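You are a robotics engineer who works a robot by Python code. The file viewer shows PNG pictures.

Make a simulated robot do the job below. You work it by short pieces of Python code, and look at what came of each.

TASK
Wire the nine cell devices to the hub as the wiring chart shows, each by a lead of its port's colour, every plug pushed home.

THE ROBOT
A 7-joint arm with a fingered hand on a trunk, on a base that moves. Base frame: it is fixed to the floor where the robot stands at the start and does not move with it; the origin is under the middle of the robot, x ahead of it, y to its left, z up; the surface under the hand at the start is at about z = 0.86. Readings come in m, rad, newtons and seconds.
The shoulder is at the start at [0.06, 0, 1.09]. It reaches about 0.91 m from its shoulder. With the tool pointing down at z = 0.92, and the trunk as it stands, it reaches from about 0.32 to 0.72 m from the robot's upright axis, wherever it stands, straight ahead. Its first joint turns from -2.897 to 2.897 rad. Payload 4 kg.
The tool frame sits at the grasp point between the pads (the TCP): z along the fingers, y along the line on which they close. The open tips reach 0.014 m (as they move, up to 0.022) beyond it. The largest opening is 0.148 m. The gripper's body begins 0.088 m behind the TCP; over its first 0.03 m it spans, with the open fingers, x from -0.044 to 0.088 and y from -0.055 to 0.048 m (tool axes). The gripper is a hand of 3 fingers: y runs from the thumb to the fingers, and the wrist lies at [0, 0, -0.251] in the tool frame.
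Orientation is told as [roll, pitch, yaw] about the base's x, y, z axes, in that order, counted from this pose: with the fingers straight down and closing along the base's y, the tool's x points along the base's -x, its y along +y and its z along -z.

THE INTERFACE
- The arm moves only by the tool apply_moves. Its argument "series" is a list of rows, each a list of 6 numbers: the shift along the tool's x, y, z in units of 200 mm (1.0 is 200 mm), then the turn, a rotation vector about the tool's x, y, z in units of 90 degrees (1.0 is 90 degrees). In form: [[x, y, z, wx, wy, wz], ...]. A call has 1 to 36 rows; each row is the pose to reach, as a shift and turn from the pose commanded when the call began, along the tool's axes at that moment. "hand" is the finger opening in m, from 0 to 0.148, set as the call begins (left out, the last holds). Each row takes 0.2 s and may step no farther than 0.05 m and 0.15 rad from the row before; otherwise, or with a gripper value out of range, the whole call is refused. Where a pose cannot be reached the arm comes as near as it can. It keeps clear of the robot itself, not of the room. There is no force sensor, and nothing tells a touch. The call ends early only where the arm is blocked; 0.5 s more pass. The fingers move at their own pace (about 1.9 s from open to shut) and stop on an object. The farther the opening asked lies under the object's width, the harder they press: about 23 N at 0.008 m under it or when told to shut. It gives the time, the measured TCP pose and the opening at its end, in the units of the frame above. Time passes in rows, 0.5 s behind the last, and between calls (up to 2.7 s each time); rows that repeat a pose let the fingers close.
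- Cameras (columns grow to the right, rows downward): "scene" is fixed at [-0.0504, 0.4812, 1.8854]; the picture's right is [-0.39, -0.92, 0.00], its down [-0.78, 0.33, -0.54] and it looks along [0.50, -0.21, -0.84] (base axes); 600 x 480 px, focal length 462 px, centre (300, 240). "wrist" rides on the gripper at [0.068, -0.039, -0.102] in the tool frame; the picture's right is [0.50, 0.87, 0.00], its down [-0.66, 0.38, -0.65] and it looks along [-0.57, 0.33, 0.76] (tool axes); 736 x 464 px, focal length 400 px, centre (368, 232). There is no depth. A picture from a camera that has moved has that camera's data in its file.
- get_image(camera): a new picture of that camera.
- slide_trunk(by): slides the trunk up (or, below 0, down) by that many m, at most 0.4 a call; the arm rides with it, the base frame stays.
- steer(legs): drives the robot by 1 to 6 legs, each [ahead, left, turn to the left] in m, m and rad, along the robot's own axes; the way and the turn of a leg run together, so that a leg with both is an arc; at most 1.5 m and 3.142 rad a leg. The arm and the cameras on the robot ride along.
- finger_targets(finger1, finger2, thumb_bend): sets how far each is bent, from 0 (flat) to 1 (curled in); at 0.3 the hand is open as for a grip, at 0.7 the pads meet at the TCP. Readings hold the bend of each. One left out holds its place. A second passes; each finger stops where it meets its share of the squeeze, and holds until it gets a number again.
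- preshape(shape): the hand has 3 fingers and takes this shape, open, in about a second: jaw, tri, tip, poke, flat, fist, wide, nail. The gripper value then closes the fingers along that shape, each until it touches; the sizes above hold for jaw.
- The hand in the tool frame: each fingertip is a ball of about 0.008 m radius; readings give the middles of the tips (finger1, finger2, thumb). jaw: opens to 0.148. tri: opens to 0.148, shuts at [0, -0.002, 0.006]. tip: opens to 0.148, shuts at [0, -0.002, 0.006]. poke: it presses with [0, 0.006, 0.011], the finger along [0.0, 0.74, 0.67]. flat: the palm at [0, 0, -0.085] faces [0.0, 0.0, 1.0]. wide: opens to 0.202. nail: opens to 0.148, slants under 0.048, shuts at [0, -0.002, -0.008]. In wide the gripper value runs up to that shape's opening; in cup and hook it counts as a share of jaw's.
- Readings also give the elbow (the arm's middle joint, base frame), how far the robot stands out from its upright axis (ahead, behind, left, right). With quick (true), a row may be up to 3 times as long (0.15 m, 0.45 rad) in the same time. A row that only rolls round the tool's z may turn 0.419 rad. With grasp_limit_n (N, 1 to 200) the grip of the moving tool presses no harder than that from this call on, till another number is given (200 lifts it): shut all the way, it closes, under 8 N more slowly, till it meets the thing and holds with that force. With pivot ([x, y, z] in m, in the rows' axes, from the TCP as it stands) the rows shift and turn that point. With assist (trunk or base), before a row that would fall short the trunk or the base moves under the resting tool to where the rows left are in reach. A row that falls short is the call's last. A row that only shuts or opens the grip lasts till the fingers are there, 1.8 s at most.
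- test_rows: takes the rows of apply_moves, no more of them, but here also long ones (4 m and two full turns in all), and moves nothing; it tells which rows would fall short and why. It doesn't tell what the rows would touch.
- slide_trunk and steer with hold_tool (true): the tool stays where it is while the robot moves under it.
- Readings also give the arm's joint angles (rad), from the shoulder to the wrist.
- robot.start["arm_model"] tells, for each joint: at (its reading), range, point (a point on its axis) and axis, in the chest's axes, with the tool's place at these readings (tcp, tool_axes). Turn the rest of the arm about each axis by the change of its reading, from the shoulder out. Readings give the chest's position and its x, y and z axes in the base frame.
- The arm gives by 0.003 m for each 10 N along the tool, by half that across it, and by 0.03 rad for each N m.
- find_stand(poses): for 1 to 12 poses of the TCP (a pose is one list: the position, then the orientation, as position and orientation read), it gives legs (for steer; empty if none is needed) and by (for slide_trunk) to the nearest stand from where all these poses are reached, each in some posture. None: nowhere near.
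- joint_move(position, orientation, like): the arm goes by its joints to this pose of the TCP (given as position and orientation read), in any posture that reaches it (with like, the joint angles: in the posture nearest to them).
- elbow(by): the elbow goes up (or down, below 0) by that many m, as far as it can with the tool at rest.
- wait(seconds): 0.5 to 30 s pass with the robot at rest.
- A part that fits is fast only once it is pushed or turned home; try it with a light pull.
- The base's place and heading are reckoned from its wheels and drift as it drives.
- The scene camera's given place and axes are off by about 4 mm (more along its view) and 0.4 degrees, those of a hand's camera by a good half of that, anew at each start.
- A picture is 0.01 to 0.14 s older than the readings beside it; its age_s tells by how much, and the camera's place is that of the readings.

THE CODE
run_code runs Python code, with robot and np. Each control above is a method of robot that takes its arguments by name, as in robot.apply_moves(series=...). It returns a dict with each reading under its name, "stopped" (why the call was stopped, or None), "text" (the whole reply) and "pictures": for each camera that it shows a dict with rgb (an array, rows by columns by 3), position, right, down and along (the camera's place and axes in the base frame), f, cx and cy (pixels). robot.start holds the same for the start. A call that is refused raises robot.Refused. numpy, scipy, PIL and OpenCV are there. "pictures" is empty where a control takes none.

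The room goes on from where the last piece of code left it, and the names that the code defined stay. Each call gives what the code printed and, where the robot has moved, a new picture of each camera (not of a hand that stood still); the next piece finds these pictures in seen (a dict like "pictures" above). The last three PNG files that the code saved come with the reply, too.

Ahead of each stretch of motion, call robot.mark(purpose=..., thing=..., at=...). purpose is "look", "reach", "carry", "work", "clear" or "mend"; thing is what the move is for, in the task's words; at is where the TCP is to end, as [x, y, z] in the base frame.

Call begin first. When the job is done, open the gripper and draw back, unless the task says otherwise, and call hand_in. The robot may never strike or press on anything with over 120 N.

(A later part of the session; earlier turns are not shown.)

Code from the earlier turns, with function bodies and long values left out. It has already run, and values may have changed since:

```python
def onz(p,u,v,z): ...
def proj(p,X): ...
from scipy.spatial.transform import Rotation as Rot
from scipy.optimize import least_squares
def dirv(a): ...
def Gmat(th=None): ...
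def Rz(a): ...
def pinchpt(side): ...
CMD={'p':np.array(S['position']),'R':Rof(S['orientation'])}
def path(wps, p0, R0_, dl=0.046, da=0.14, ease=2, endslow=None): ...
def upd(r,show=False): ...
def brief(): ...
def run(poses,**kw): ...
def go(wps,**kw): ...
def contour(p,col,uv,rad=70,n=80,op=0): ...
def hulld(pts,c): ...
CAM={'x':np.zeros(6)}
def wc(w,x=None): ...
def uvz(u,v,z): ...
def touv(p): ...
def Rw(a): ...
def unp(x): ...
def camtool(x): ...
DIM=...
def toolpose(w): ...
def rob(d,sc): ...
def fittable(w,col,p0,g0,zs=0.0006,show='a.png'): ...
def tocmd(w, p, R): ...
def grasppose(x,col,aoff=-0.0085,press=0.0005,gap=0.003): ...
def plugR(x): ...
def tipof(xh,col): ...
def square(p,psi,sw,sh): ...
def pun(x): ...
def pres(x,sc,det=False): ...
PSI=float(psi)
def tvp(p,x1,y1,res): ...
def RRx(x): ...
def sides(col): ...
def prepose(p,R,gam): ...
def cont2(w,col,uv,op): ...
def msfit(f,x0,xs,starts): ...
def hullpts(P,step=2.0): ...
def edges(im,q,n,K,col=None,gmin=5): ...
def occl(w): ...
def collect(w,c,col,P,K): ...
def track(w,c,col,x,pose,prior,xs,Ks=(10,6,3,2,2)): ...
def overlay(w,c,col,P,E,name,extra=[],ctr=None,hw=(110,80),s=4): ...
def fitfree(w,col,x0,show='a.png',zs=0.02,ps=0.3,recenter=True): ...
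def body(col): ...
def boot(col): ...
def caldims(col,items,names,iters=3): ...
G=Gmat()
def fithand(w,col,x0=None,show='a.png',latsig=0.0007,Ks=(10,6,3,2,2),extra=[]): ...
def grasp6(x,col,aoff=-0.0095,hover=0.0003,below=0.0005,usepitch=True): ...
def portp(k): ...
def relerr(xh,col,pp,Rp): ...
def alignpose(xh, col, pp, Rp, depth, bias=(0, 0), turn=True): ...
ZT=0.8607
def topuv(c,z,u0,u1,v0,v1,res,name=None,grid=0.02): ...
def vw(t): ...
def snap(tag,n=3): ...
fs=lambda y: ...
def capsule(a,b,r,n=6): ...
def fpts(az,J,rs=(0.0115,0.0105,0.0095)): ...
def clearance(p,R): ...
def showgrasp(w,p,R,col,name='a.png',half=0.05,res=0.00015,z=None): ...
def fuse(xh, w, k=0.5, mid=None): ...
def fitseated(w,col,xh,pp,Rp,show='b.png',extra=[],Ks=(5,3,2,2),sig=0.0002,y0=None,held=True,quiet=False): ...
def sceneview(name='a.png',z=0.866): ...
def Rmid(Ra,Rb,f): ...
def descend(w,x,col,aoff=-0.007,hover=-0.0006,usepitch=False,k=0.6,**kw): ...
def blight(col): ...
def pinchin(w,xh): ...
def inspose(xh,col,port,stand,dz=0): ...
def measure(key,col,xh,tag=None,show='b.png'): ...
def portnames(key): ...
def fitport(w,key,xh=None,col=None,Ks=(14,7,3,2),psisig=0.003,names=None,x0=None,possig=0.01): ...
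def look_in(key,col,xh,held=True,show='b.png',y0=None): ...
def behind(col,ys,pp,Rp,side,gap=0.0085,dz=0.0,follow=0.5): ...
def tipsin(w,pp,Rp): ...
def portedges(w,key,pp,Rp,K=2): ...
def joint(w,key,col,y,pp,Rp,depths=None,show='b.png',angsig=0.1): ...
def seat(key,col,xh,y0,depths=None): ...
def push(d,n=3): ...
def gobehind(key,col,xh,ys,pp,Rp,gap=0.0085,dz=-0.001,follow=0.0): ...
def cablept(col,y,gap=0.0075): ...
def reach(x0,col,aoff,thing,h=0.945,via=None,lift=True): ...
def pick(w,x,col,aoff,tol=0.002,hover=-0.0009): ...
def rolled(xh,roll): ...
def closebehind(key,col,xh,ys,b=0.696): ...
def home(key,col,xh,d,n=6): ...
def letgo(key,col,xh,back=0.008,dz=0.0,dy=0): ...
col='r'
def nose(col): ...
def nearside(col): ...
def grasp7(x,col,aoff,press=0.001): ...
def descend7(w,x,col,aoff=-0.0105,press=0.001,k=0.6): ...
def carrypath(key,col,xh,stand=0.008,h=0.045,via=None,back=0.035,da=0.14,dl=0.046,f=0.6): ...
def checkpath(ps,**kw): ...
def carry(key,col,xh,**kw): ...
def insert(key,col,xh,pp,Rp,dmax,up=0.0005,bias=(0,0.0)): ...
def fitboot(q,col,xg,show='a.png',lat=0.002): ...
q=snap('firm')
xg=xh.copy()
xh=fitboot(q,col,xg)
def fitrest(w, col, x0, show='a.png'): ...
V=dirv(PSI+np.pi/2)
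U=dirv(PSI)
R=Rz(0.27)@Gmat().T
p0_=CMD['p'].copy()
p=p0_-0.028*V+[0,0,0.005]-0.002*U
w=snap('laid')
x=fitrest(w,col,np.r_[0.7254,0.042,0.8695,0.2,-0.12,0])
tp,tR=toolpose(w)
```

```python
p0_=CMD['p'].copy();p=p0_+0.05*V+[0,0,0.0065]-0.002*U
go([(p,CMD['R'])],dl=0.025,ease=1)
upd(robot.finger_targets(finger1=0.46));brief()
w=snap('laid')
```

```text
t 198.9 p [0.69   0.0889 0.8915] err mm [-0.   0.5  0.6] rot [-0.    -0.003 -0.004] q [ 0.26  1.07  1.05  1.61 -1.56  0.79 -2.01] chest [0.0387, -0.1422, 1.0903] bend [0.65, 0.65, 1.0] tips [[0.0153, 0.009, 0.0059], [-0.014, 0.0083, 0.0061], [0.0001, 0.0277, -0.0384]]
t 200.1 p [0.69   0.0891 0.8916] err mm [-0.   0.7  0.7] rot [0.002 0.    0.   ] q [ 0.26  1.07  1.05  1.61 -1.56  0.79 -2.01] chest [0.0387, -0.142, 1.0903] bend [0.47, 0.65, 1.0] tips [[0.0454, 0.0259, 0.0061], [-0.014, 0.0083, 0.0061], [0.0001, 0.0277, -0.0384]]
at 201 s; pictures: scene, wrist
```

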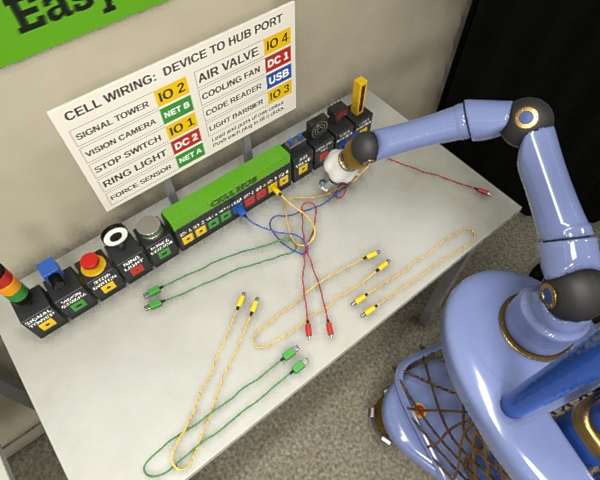

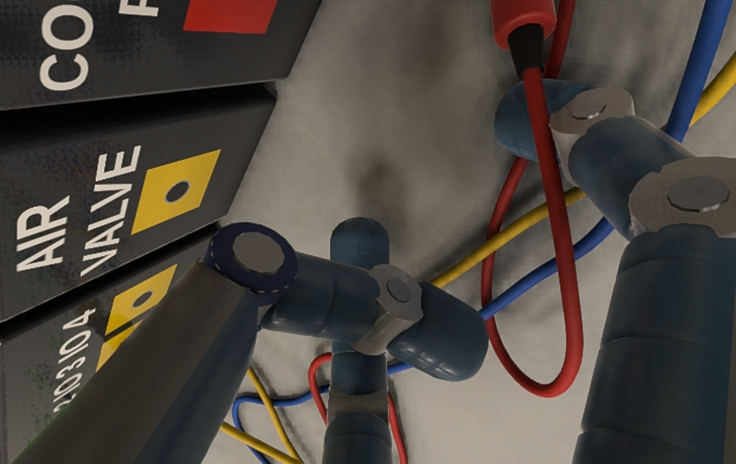

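```python
tip1=np.array([0.0454,0.0259,0.0061]);tip2=np.array([-0.014,0.0083,0.0061])
piv=CMD['p']+CMD['R']@tip1;R0_=CMD['R'].copy();ps=[]
for f in(0.15,0.4,0.68,0.9,1):
    Rr=Rot.from_rotvec(-U*np.radians(26)*f).as_matrix()@R0_
    p=piv-Rr@tip1;low=(p+Rr@tip2)[2];p[2]+=max(0,ZT+0.013-low);ps.append((p,Rr))
print([touv(p+R@tip1) for p,R in ps][-1],touv(ps[-1][0]+ps[-1][1]@tip2))
if checkpath(ps): run(ps);w=snap('laid')
```

```text
[ 0.6699 -0.1412  0.8919] [ 0.6849 -0.0839  0.8737]
rows 5 min clearance 43.4 every row is in reach
t 204.0 p [0.6888 0.0921 0.8862] err mm [-0.3  0.4 -2.1] rot [ 0.001 -0.001  0.   ] q [-0.05  1.06  0.87  1.5  -1.66  1.13 -2.  ] chest [0.0381, -0.1443, 1.0896] bend [0.46, 0.65, 0.99] tips [[0.0454, 0.0259, 0.0061], [-0.014, 0.0083, 0.0061], [0.0001, 0.0277, -0.0384]]
at 204 s; pictures: scene, wrist
```

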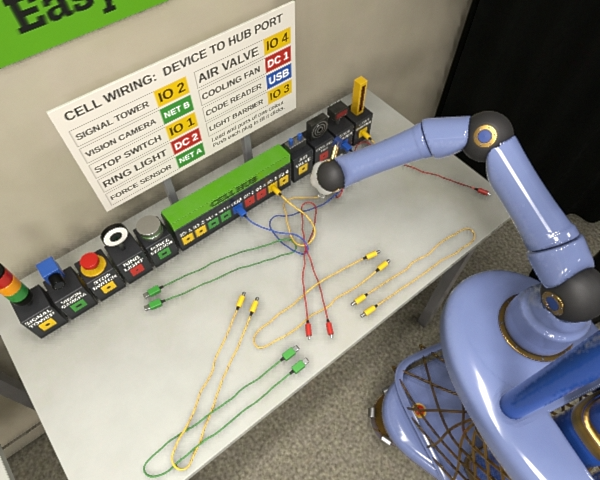

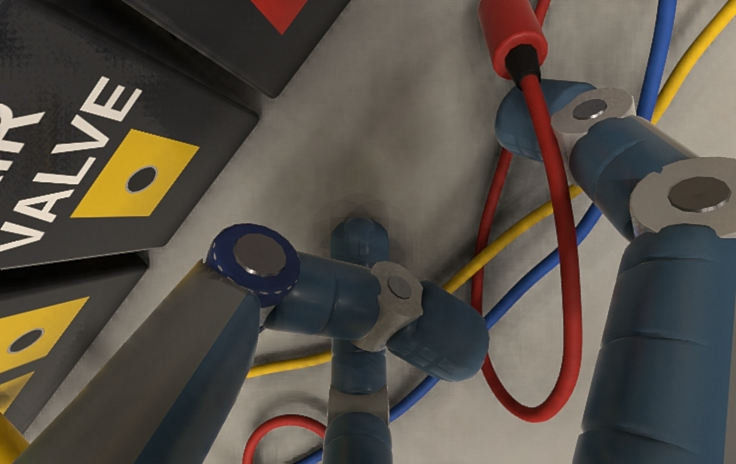

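```python
upd(robot.finger_targets(finger1=0.08));brief()
w=snap('laid');T=np.array(w['r']['fingertips']);tp,tR=toolpose(w);print([touv(tp+tR@t) for t in T])
```

```text
t 205.6 p [0.6888 0.0922 0.8861] err mm [-0.3  0.5 -2.2] rot [ 0.001 -0.001  0.   ] q [-0.05  1.06  0.87  1.5  -1.66  1.13 -2.  ] chest [0.0381, -0.1442, 1.0896] bend [0.23, 0.65, 1.0] tips [[0.0787, 0.0454, -0.0018], [-0.014, 0.0083, 0.0061], [0.0001, 0.0277, -0.0384]]
[array([ 0.6492, -0.1715,  0.9027]), array([ 0.6848, -0.0829,  0.8727]), array([ 0.6458, -0.0831,  0.9048])]
at 206 s; pictures: scene, wrist
```

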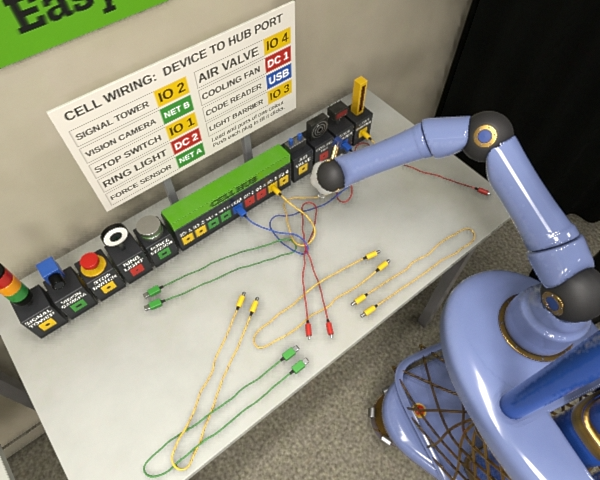

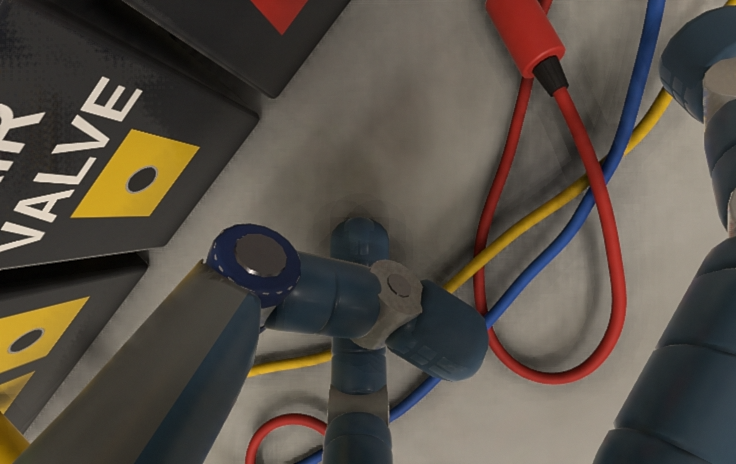

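```python
w=snap('laid')
im=topuv(wc(w),ZT+0.006,0.60,0.76,-0.24,-0.08,0.0002,'b.png',0.02)
c=wc(w);c0=onz(c,523,25,ZT+0.009);print(touv(c0))
x=fitfree(w,col,np.r_[c0,0.3,-0.1,0],zs=0.002,ps=0.3,recenter=False)
```

```text
[ 0.6904 -0.1687  0.8697]
plug r [0.7002 0.0195 0.8695] above rest mm 2.0 yaw -0.072 pitch,roll deg [ 2.4 -0. ] [(51, 0.94), 0, (14, 0.43)]
at 206 s; pictures: b.png, a.png
```

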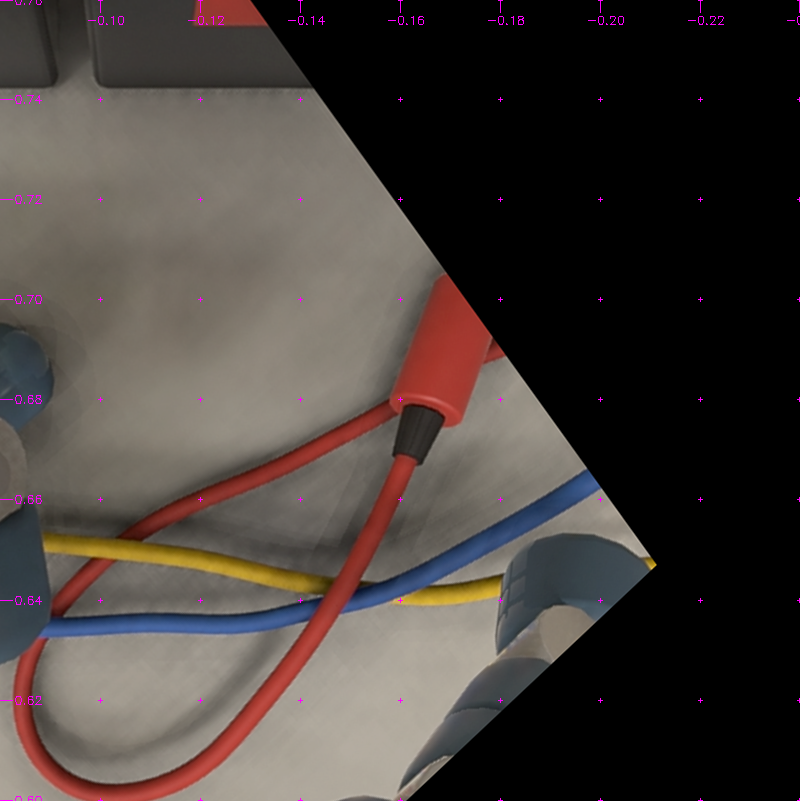

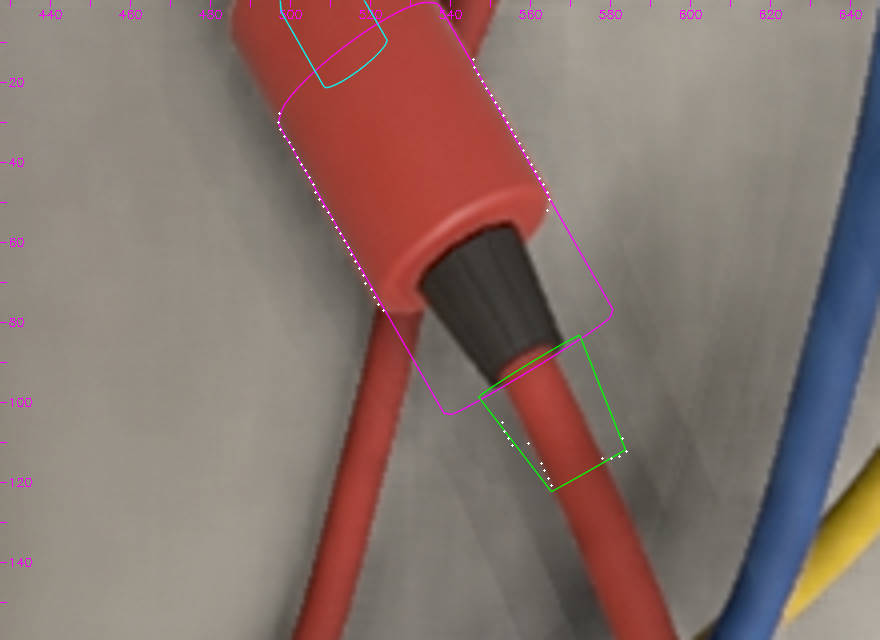

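```python
upd(robot.finger_targets(finger1=0.655));brief()
```

```text
t 206.9 p [0.6888 0.0922 0.8861] err mm [-0.3  0.5 -2.2] rot [ 0.001 -0.001  0.   ] q [-0.05  1.06  0.87  1.5  -1.66  1.13 -2.  ] chest [0.0381, -0.1442, 1.0896] bend [0.54, 0.65, 1.0] tips [[0.0305, 0.0172, 0.0081], [-0.014, 0.0083, 0.0061], [0.0001, 0.0277, -0.0384]]
at 207 s; pictures: scene, wrist
```

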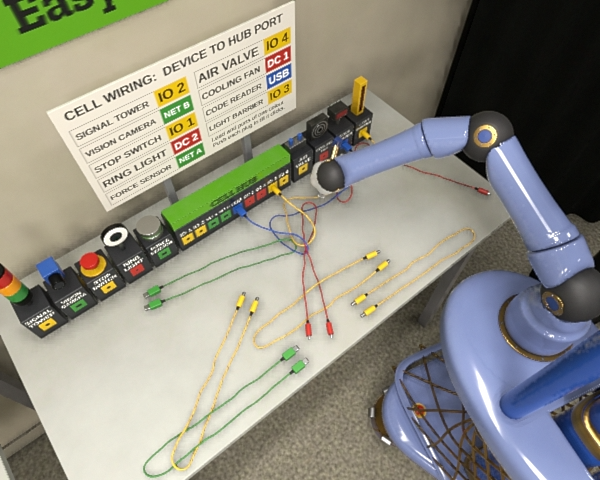

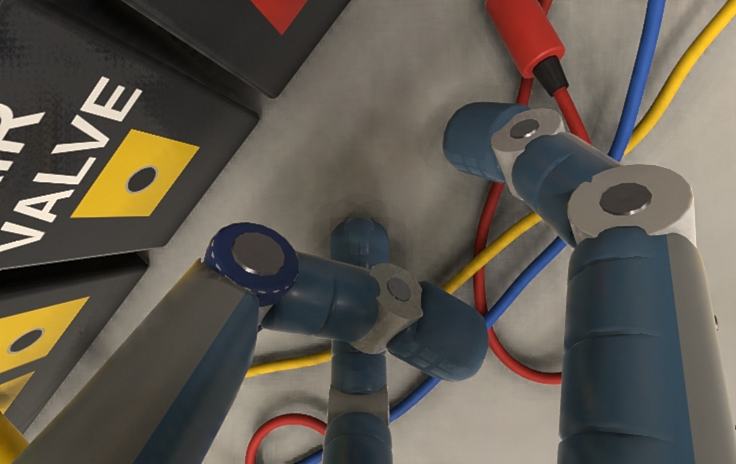

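```python
gam=-0.05;R=Rz(gam)@Gmat().T
bt=uvz(0.676,-0.164,ZT+0.014)
p=bt-0.010*dirv(gam)+[0,0,0.027]-R@pinchpt(0.0103)
robot.mark(purpose='mend',thing='red plug, taken behind its body',at=list(map(float,bt-R@pinchpt(0.0103))))
ps=path([(CMD['p']*0.75+p*0.25+[0,0,0.017],Rmid(CMD['R'],R,0.35)),(p,R)],CMD['p'],CMD['R'],dl=0.03)
if checkpath(ps):
    run(ps);w=snap('pre');x=fitrest(w,col,np.r_[uvz(0.697,-0.172,ZT+0.009),gam,-0.15,0])
    im=topuv(wc(w),ZT+0.008,0.62,0.76,-0.24,-0.10,0.0002,'b.png',0.02)
```

```text
rows 6 min clearance 44.1 every row is in reach
t 208.7 p [0.6867 0.0207 0.9096] err mm [-0.8  1.1 -0.3] rot [ 0.002  0.001 -0.001] q [ 0.33  0.97  1.03  1.68 -1.54  0.88 -1.73] chest [0.0386, -0.1419, 1.091] bend [0.65, 0.65, 1.0] tips [[0.0151, 0.0087, 0.0054], [-0.014, 0.0083, 0.0061], [0.0001, 0.0277, -0.0384]]
plug r [0.7085 0.0169 0.8699] [ 0.6881 -0.1696  0.8699] yaw -0.186 pitch,roll deg [-9.9  0. ] [(79, 0.86), (17, 0.94), 0]
at 209 s; pictures: scene, wrist, a.png, b.png
```

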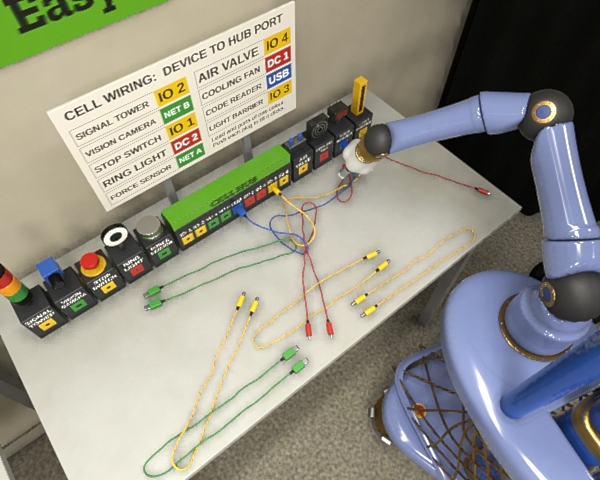

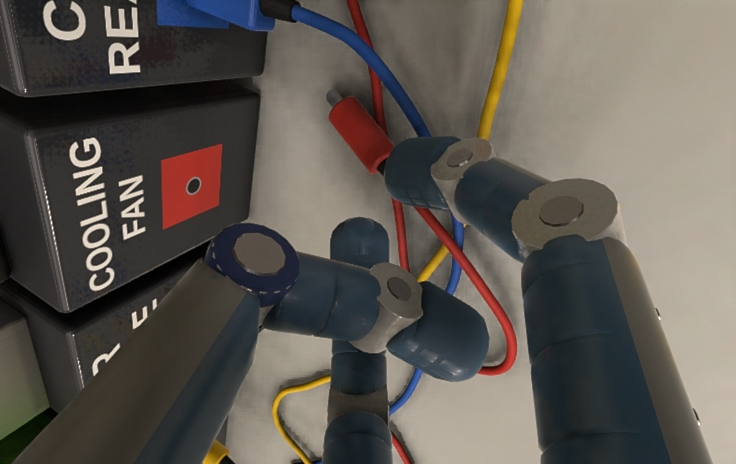

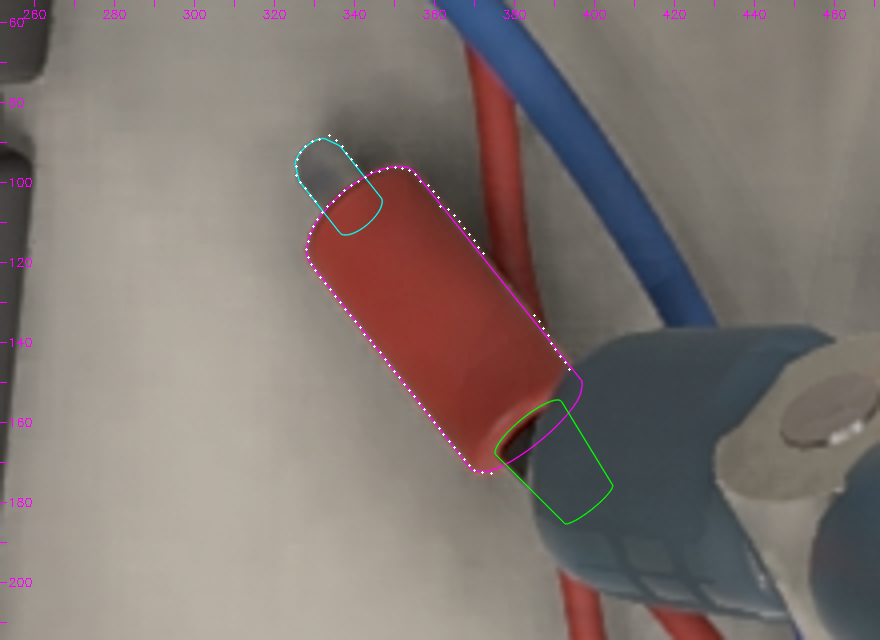

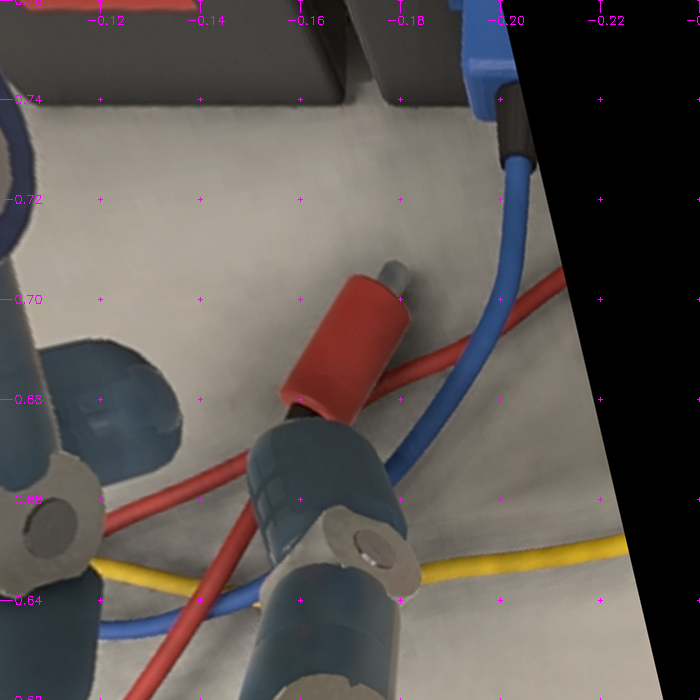

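```python
def fit2(ws,col,x,Ks=(8,5,3,2,2)):
    ms=(body(col),nose(col),boot(col));cs=[wc(w) for w in ws]
    pose=lambda x:(lambda m:m@RRx(x).T+x[:3])
    for K in Ks:
        Es=[collect(w,c,col,pose(x),K) for w,c in zip(ws,cs)];wt=(1,0.7,0.5) if K<=3 else (1,0,0)
        f=lambda x:np.concatenate([rob(hulld(proj(c,pose(x)(m)),e),max(0.5,K/4))*k for c,E in zip(cs,Es) for m,e,k in zip(ms,E,wt) if len(e) and k]+[[x[5]*200*(col in 'yr')]])
        x=least_squares(f,x,x_scale=[.001]*3+[.05]*3,max_nfev=20).x
    print(x[:3],touv(x[:3]),'h %.1f'%((x[2]-ZT)*1e3),'yaw %.3f'%x[3],np.degrees(x[4:]).round(1))
    for w,c,E,n in zip(ws,cs,Es,('a.png','b.png')): overlay(w,c,col,pose(x),E,n)
    return x
wl=vw('laid')
x2=fit2([wl,w],col,x.copy())
bt=x2[:3]-RRx(x2)[:,0]*0.021;print(touv(bt),(bt[2]-ZT)*1e3)
```

```text
[0.7097 0.018  0.8675] [ 0.6895 -0.1689  0.8675] h 6.8 yaw -0.164 [-12.   -0.1]
[ 0.6708 -0.1603  0.8719] 11.168515113349486
at 209 s; pictures: a.png, b.png
```

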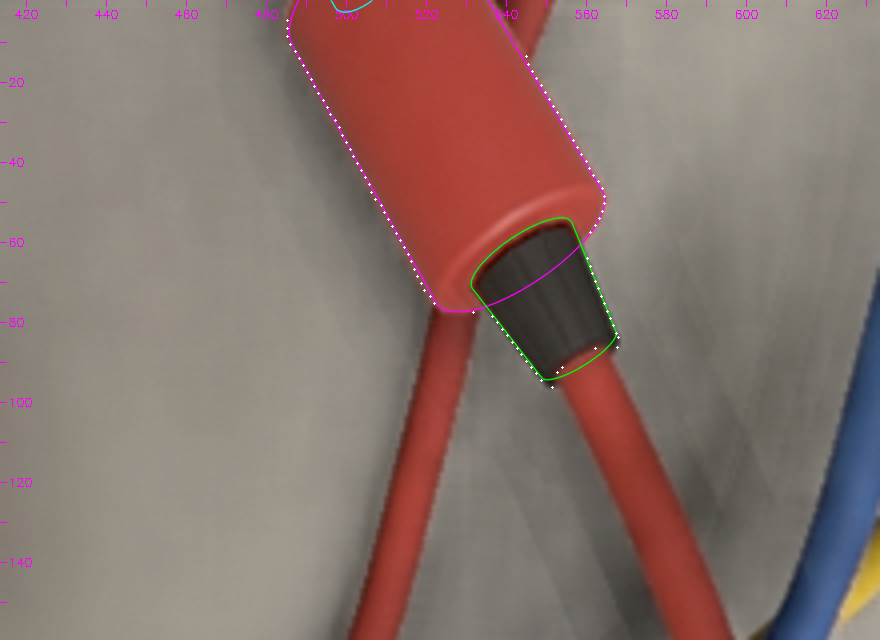

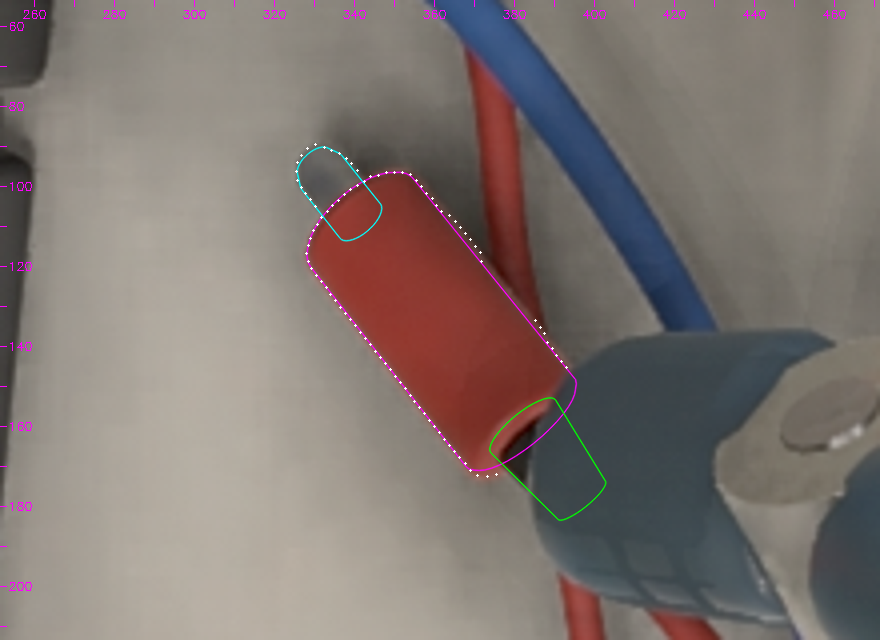

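```python
x[3]=-0.175;x[4]=np.radians(-10.5)
R=RRx(x)@Gmat().T
tgt=x[:3]-RRx(x)[:,0]*0.0213+RRx(x)[:,2]*0.0013
p=tgt-R@pinchpt(0.0103);tp,tR=toolpose(w);p+=(w['cp']-tp)*0.6
go([(p-0.002*dirv(x[3])+[0,0,0.012],R),(p,R)],dl=0.02,ease=1,endslow=3)
w=snap('at');x=fitrest(w,col,x)
tp,tR=toolpose(w);print('pinch would be',(RRx(x).T@(tp+tR@pinchpt(0.0103)-x[:3])*1e3).round(1))
xh=fitboot(w,col,np.r_[pinchpt(0.0103)+G@np.array([0.0213,0,-0.0013]),0,0,0],lat=0.01,show='b.png')
```

```text
t 210.1 p [0.6934 0.0207 0.8828] err mm [0.1 1.  0.7] rot [0.001 0.003 0.001] q [ 0.26  1.09  1.02  1.44 -1.32  1.03 -1.88] chest [0.0386, -0.1419, 1.091] bend [0.65, 0.65, 1.0] tips [[0.0155, 0.0079, 0.0058], [-0.014, 0.0083, 0.0061], [0.0001, 0.0277, -0.0384]]
plug r [0.707  0.013  0.8718] [ 0.6856 -0.173   0.8718] yaw 0.017 pitch,roll deg [-17.3   0. ] [(94, 0.78), (13, 0.62), (12, 0.08)]
pinch would be [-17.6   7.3  -2.4]
hand: centre(G) mm [16.4 -4.3 -6.8] ypr [ 1.2 11.7 -0. ] pinch in plug mm [-20.4   4.    1.8] half gap 14.8 tip(G) [38.5 -3.8 -2.3] [(98, 0.86), (28, 0.86), (15, 1.0)]
at 210 s; pictures: scene, wrist, a.png, b.png
```

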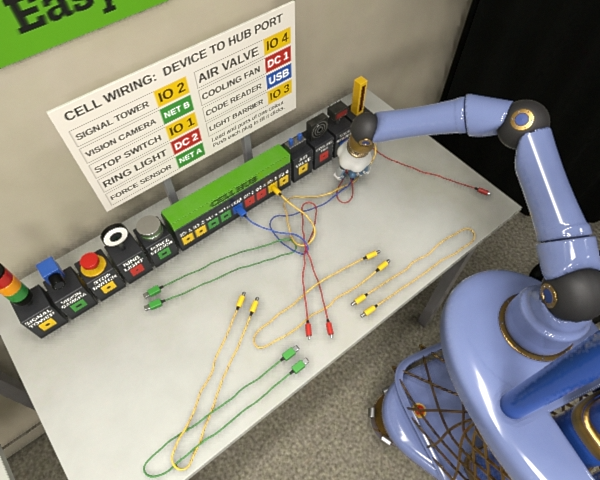

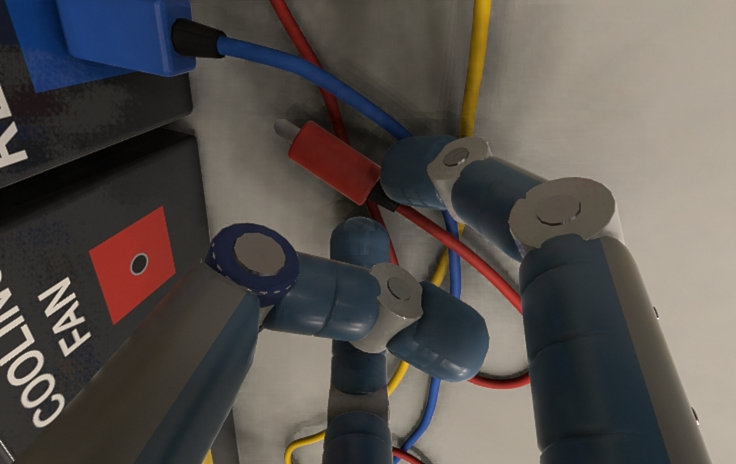

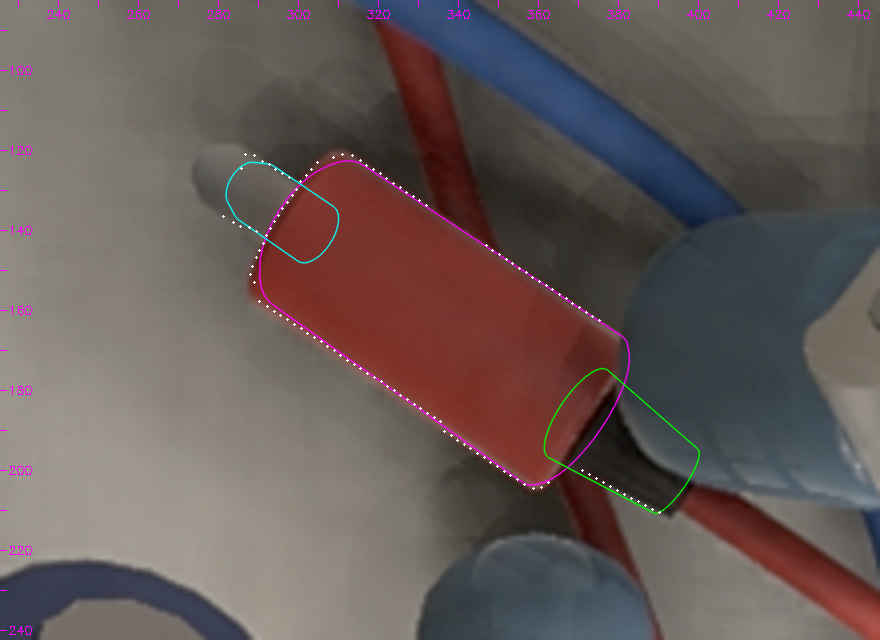

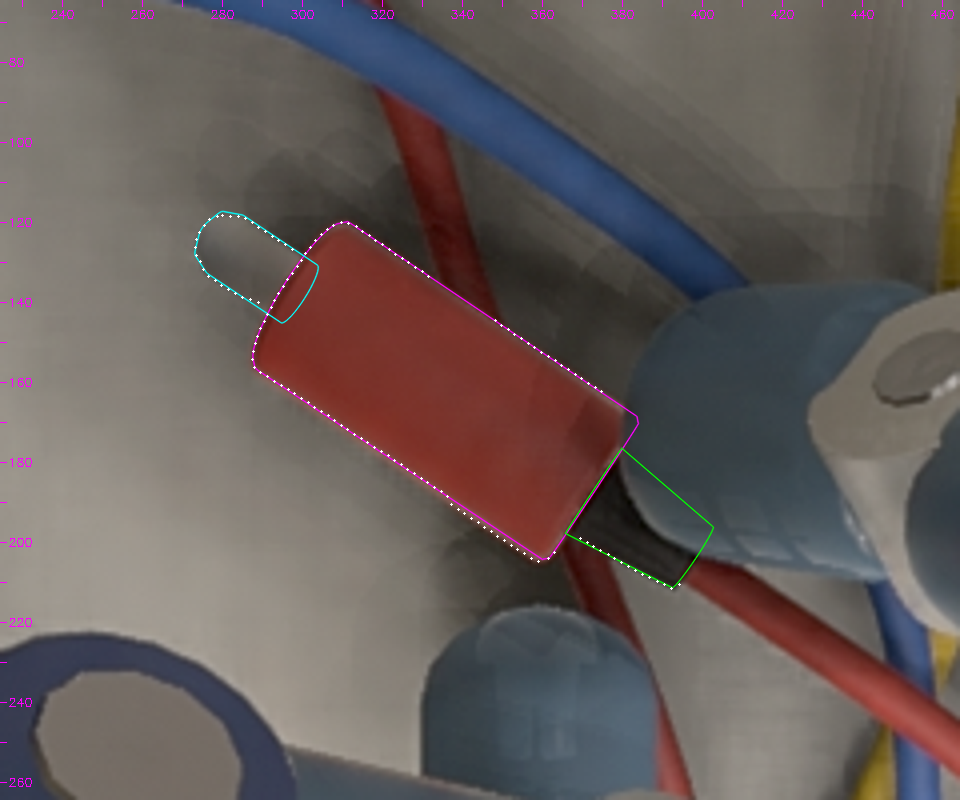

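```python
run([(CMD['p']+[0,0,-0.0016]-0.0012*dirv(x[3]+np.pi/2),CMD['R'])])
upd(robot.finger_targets(finger1=0.85,finger2=0.85));brief();q=snap('firm')
T=np.array(q['r']['fingertips']);mid=(T[0]+T[1])/2
xh=fitboot(q,col,np.r_[mid+G@np.array([0.0215,0,-0.001]),0,0,0])
```

```text
t 210.6 p [0.6946 0.0192 0.8809] err mm [1.3 0.7 0.4] rot [0.001 0.003 0.001] q [ 0.26  1.09  1.02  1.44 -1.32  1.03 -1.88] chest [0.0387, -0.142, 1.091] bend [0.66, 0.65, 1.0] tips [[0.0149, 0.0081, 0.0046], [-0.014, 0.0083, 0.0061], [0.0001, 0.0277, -0.0384]]
t 211.8 p [0.6946 0.0194 0.8808] err mm [1.3 0.9 0.3] rot [0.003 0.003 0.001] q [ 0.26  1.09  1.02  1.44 -1.32  1.03 -1.88] chest [0.0386, -0.1419, 1.091] bend [0.72, 0.72, 1.0] tips [[0.0078, 0.0003, 0.0007], [-0.0071, 0.0004, 0.001], [0.0002, 0.0276, -0.0411]]
hand: centre(G) mm [21.8 -2.  -3. ] ypr [-1.7 10.3 -0. ] pinch in plug mm [-21.    1.    5.9] half gap 7.5 tip(G) [44.  -2.6  1.1] [(99, 0.99), (28, 0.96), 0]
at 212 s; pictures: scene, wrist, a.png
```

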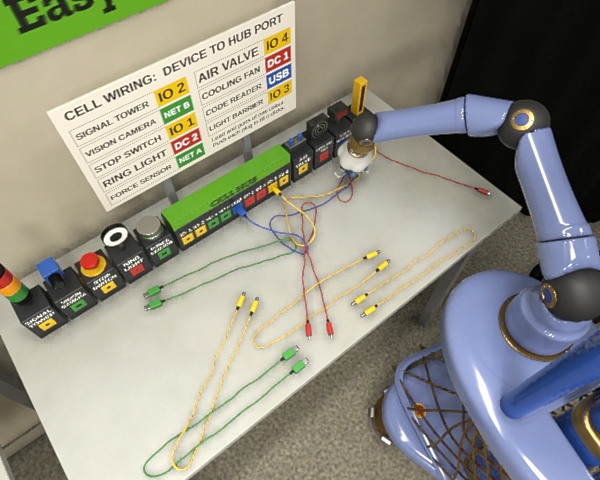

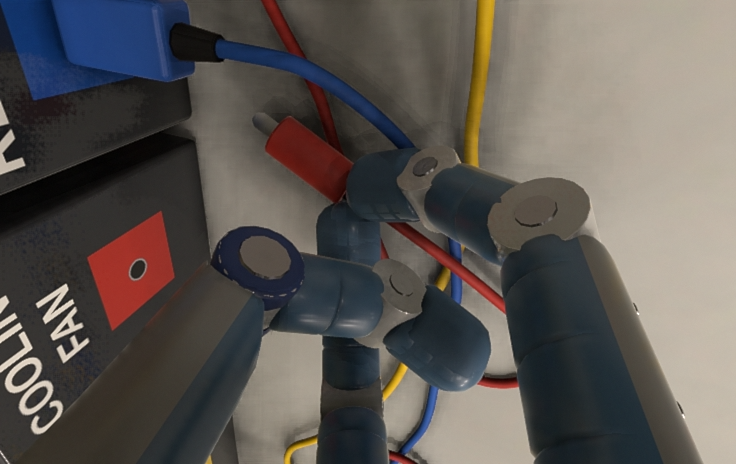

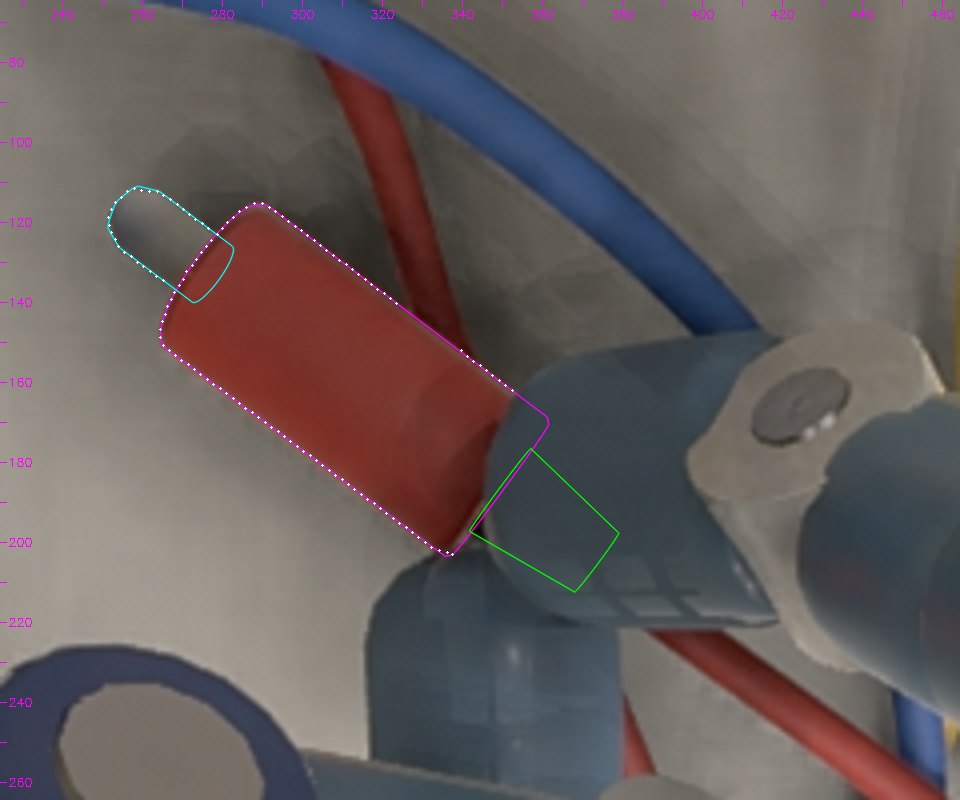

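```python
P,R=inspose(xh,col,portp('CF')+[0,0.0012,0.001],0.008)
print(clearance(P,R),(P-CMD['p'])*1e3)
robot.mark(purpose='carry',thing='red plug to the cooling fan',at=list(map(float,P)))
p0_=CMD['p'].copy();R0_=CMD['R'].copy()
run([(p0_+[0,0,0.005],R0_),(p0_+[0,0,0.011]+0.004*V,Rmid(R0_,R,0.2))])
q=snap('lift');xh=fitboot(q,col,xh)
```

```text
{'f1': 47.8, 'f2': 48.8, 'th': 31.2, 'cam': 58.4, 'palm': 58.3} [ 9.929  36.0923 26.1744]
t 212.6 p [0.6933 0.0221 0.8914] err mm [ 1.1 -0.3 -0.1] rot [-0.002  0.005 -0.004] q [ 0.28  1.08  1.05  1.46 -1.31  1.02 -1.98] chest [0.0386, -0.142, 1.091] bend [0.72, 0.72, 1.0] tips [[0.0078, 0.0003, 0.0007], [-0.0071, 0.0004, 0.001], [-0.0005, 0.0258, -0.0414]]
hand: centre(G) mm [22.8 -0.5 -4.9] ypr [-1.9 10.  -0. ] pinch in plug mm [-21.7  -0.6   7.9] half gap 7.5 tip(G) [45.1 -1.2 -1. ] [(109, 1.0), (28, 0.89), 0]
at 213 s; pictures: scene, wrist, a.png
```

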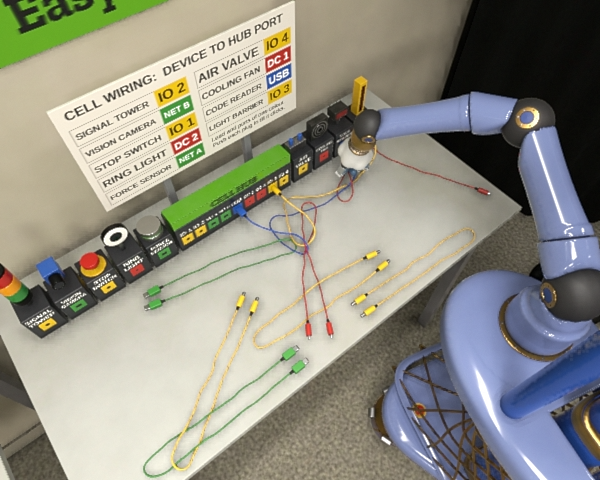

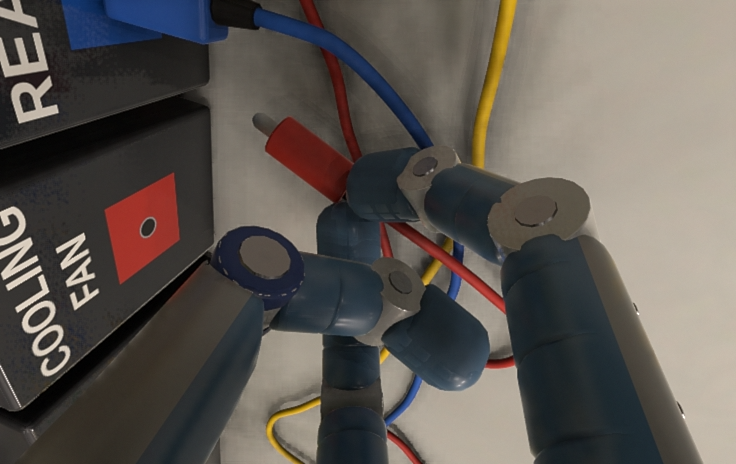

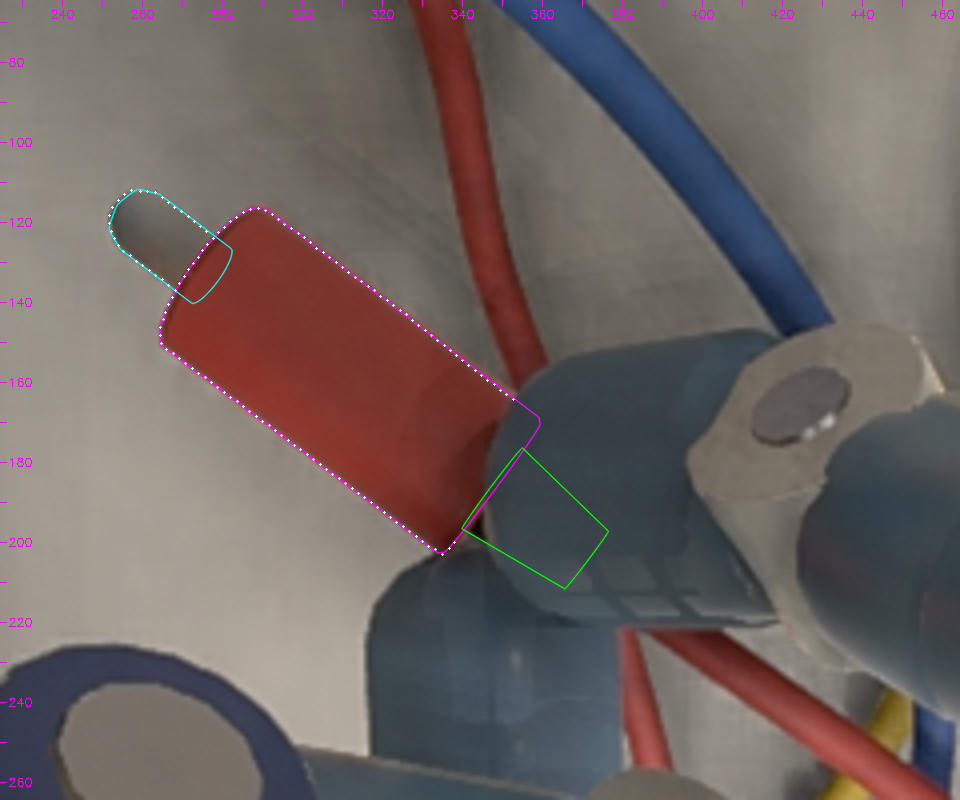

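```python
xh=fuse(xh,q,1.0)
P,R=inspose(xh,col,portp('CF')+[0,0.0012,0.001],0.007)
ps=path([(CMD['p']*0.4+P*0.6-0.006*U+[0,0,0.003],Rmid(CMD['R'],R,0.7)),(P,R)],CMD['p'],CMD['R'],dl=0.02,ease=1,endslow=2)
def measure(key,col,xh,tag=None,show='b.png',k=0.6):
    w=snap(tag or key);xh=fithand(w,col,xh,latsig=0.003,show=None);pp,Rp,sq_,xx=fitport(w,key,xh,col,names=portnames(key))
    overlay(w,camtool(CAM['x']),col,lambda m:m@plugR(xh).T+xh[:3],[np.zeros((0,2))],show,sq_,ctr=(310,150),hw=(130,110))
    xf=fuse(xh,w,k);e,a=relerr(xf,col,pp,Rp);return w,xf,pp,Rp
if checkpath(ps):
    run(ps);w,xh,pp,Rp=measure('CF',col,xh)
```

```text
rows 5 min clearance 31.0 every row is in reach
t 214.1 p [0.7037 0.0544 0.9074] err mm [-0.2  0.6 -0.2] rot [ 0.    -0.    -0.005] q [ 0.3   1.14  1.16  1.39 -1.28  1.01 -2.41] chest [0.0389, -0.1433, 1.0898] bend [0.72, 0.72, 1.0] tips [[0.0078, 0.0003, 0.0007], [-0.0071, 0.0004, 0.001], [-0.0005, 0.0258, -0.0414]]
hand: centre(G) mm [22.2 -1.3 -3.9] ypr [-1.7  9.6 -0. ] pinch in plug mm [-21.3   0.3   6.6] half gap 7.5 tip(G) [44.5 -1.9 -0.1] [(108, 0.98), (27, 1.0), 0]
port CF shift uvz mm [0.3 0.7 0.9] rot [-0.0004  0.0003  0.0012] {'AV': (51, 1.0), 'CF': (96, 1.0)}
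tip from socket (in, left, up) mm [-8.33 -0.1  -0.26] ypr [-0.1 -0.6 -0.1]
at 214 s; pictures: scene, wrist, b.png
```

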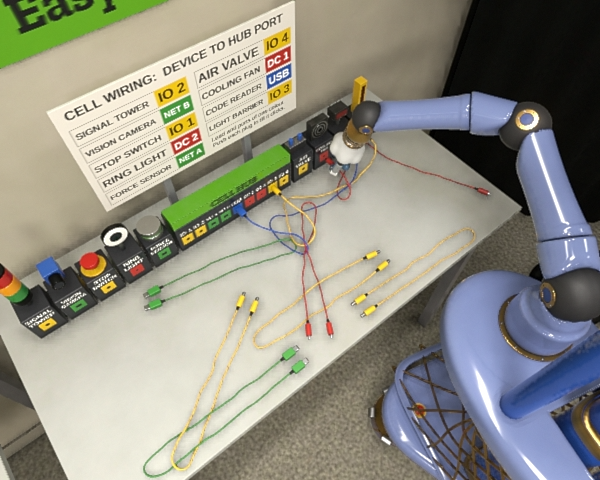

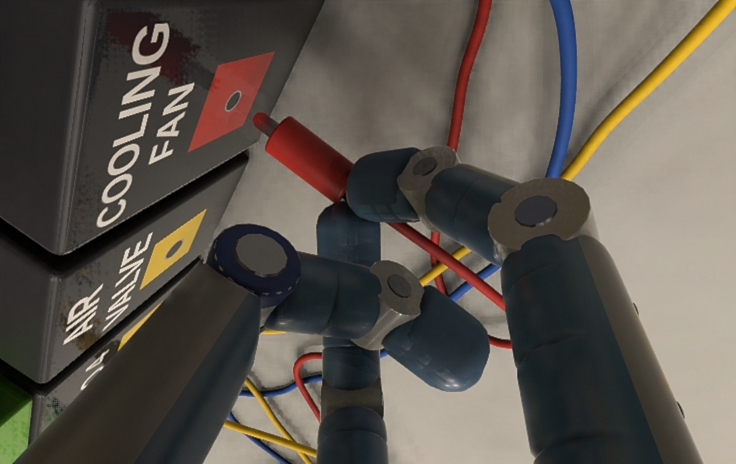

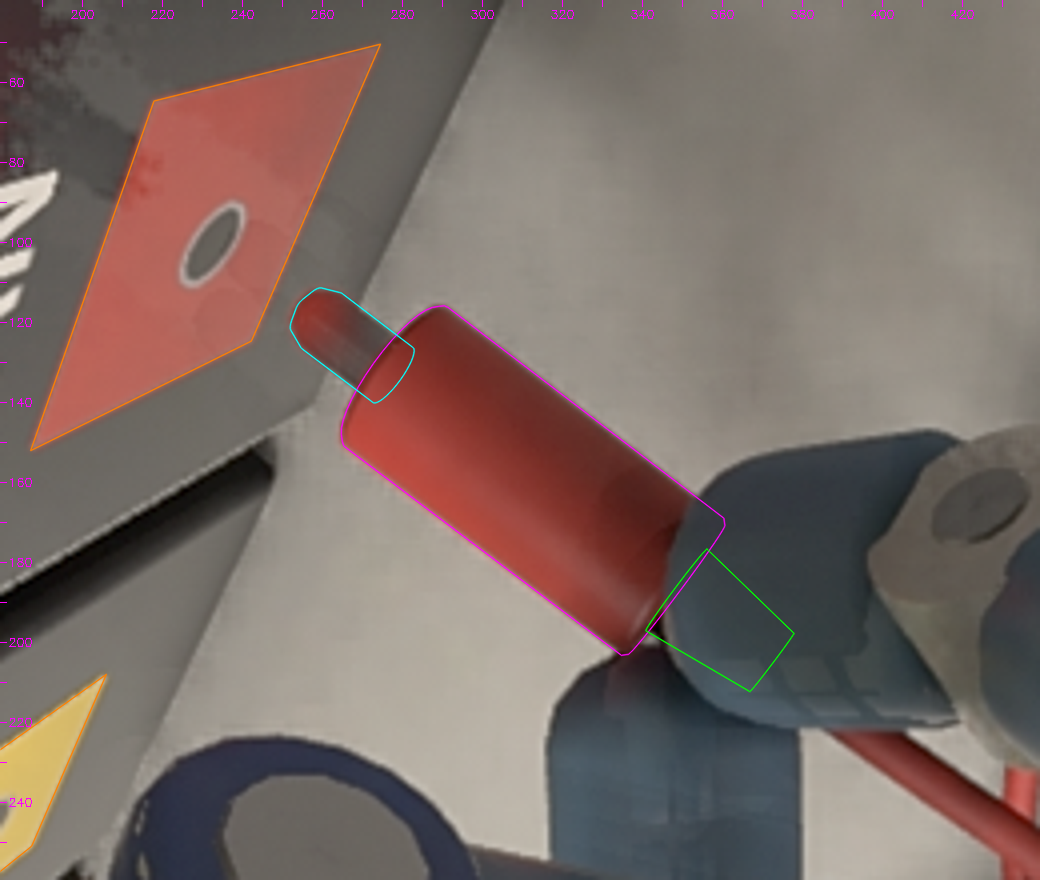

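```python
insert('CF',col,xh,pp,Rp,0.0095,up=0.0005)
w,ys,pp,Rp=seat('CF',col,xh,[(0.003,0.0),(0.005,0.0)]);print(cablept(col,ys)*1e3)
```

```text
clearance {'f1': 29.4, 'f2': 30.5, 'th': 13.6, 'cam': 52.7, 'palm': 51.7}
rows 6 min clearance 13.6 every row is in reach
t 215.8 p [0.7182 0.0587 0.9068] err mm [-2.8  0.1 -1.2] rot [-0.003  0.    -0.009] q [ 0.27  1.16  1.15  1.32 -1.28  1.02 -2.45] chest [0.0377, -0.1432, 1.0891] bend [0.71, 0.71, 1.0] tips [[0.008, 0.004, 0.0018], [-0.0071, 0.0037, 0.0016], [0.0, 0.028, -0.0413]]
port CF shift uvz mm [0.3 1.7 0.9] rot [-0.      0.     -0.0002] {'CF': (53, 1.0)}
seated: depth mm 3.5 of 8.8 off [0. 0.] ypr [1.1 1.8 0. ] pinch in plug [-21.    0.7   5.9] [(100, 0.99), (20, 0.75), 0]
joint: depth 3.60 off [-0.01 -0.  ] ypr [0.7 2.5 0. ] port shift [-0.1 -0.2  0.3] cost 8.8 [100, 20, 0] {'CF': 76}
tips [[-40.1, -7.5, 4.2], [-40.3, 7.6, 4.5]]
[-40.2538  -0.5271  -1.7391]
at 216 s; pictures: scene, wrist, b.png
```

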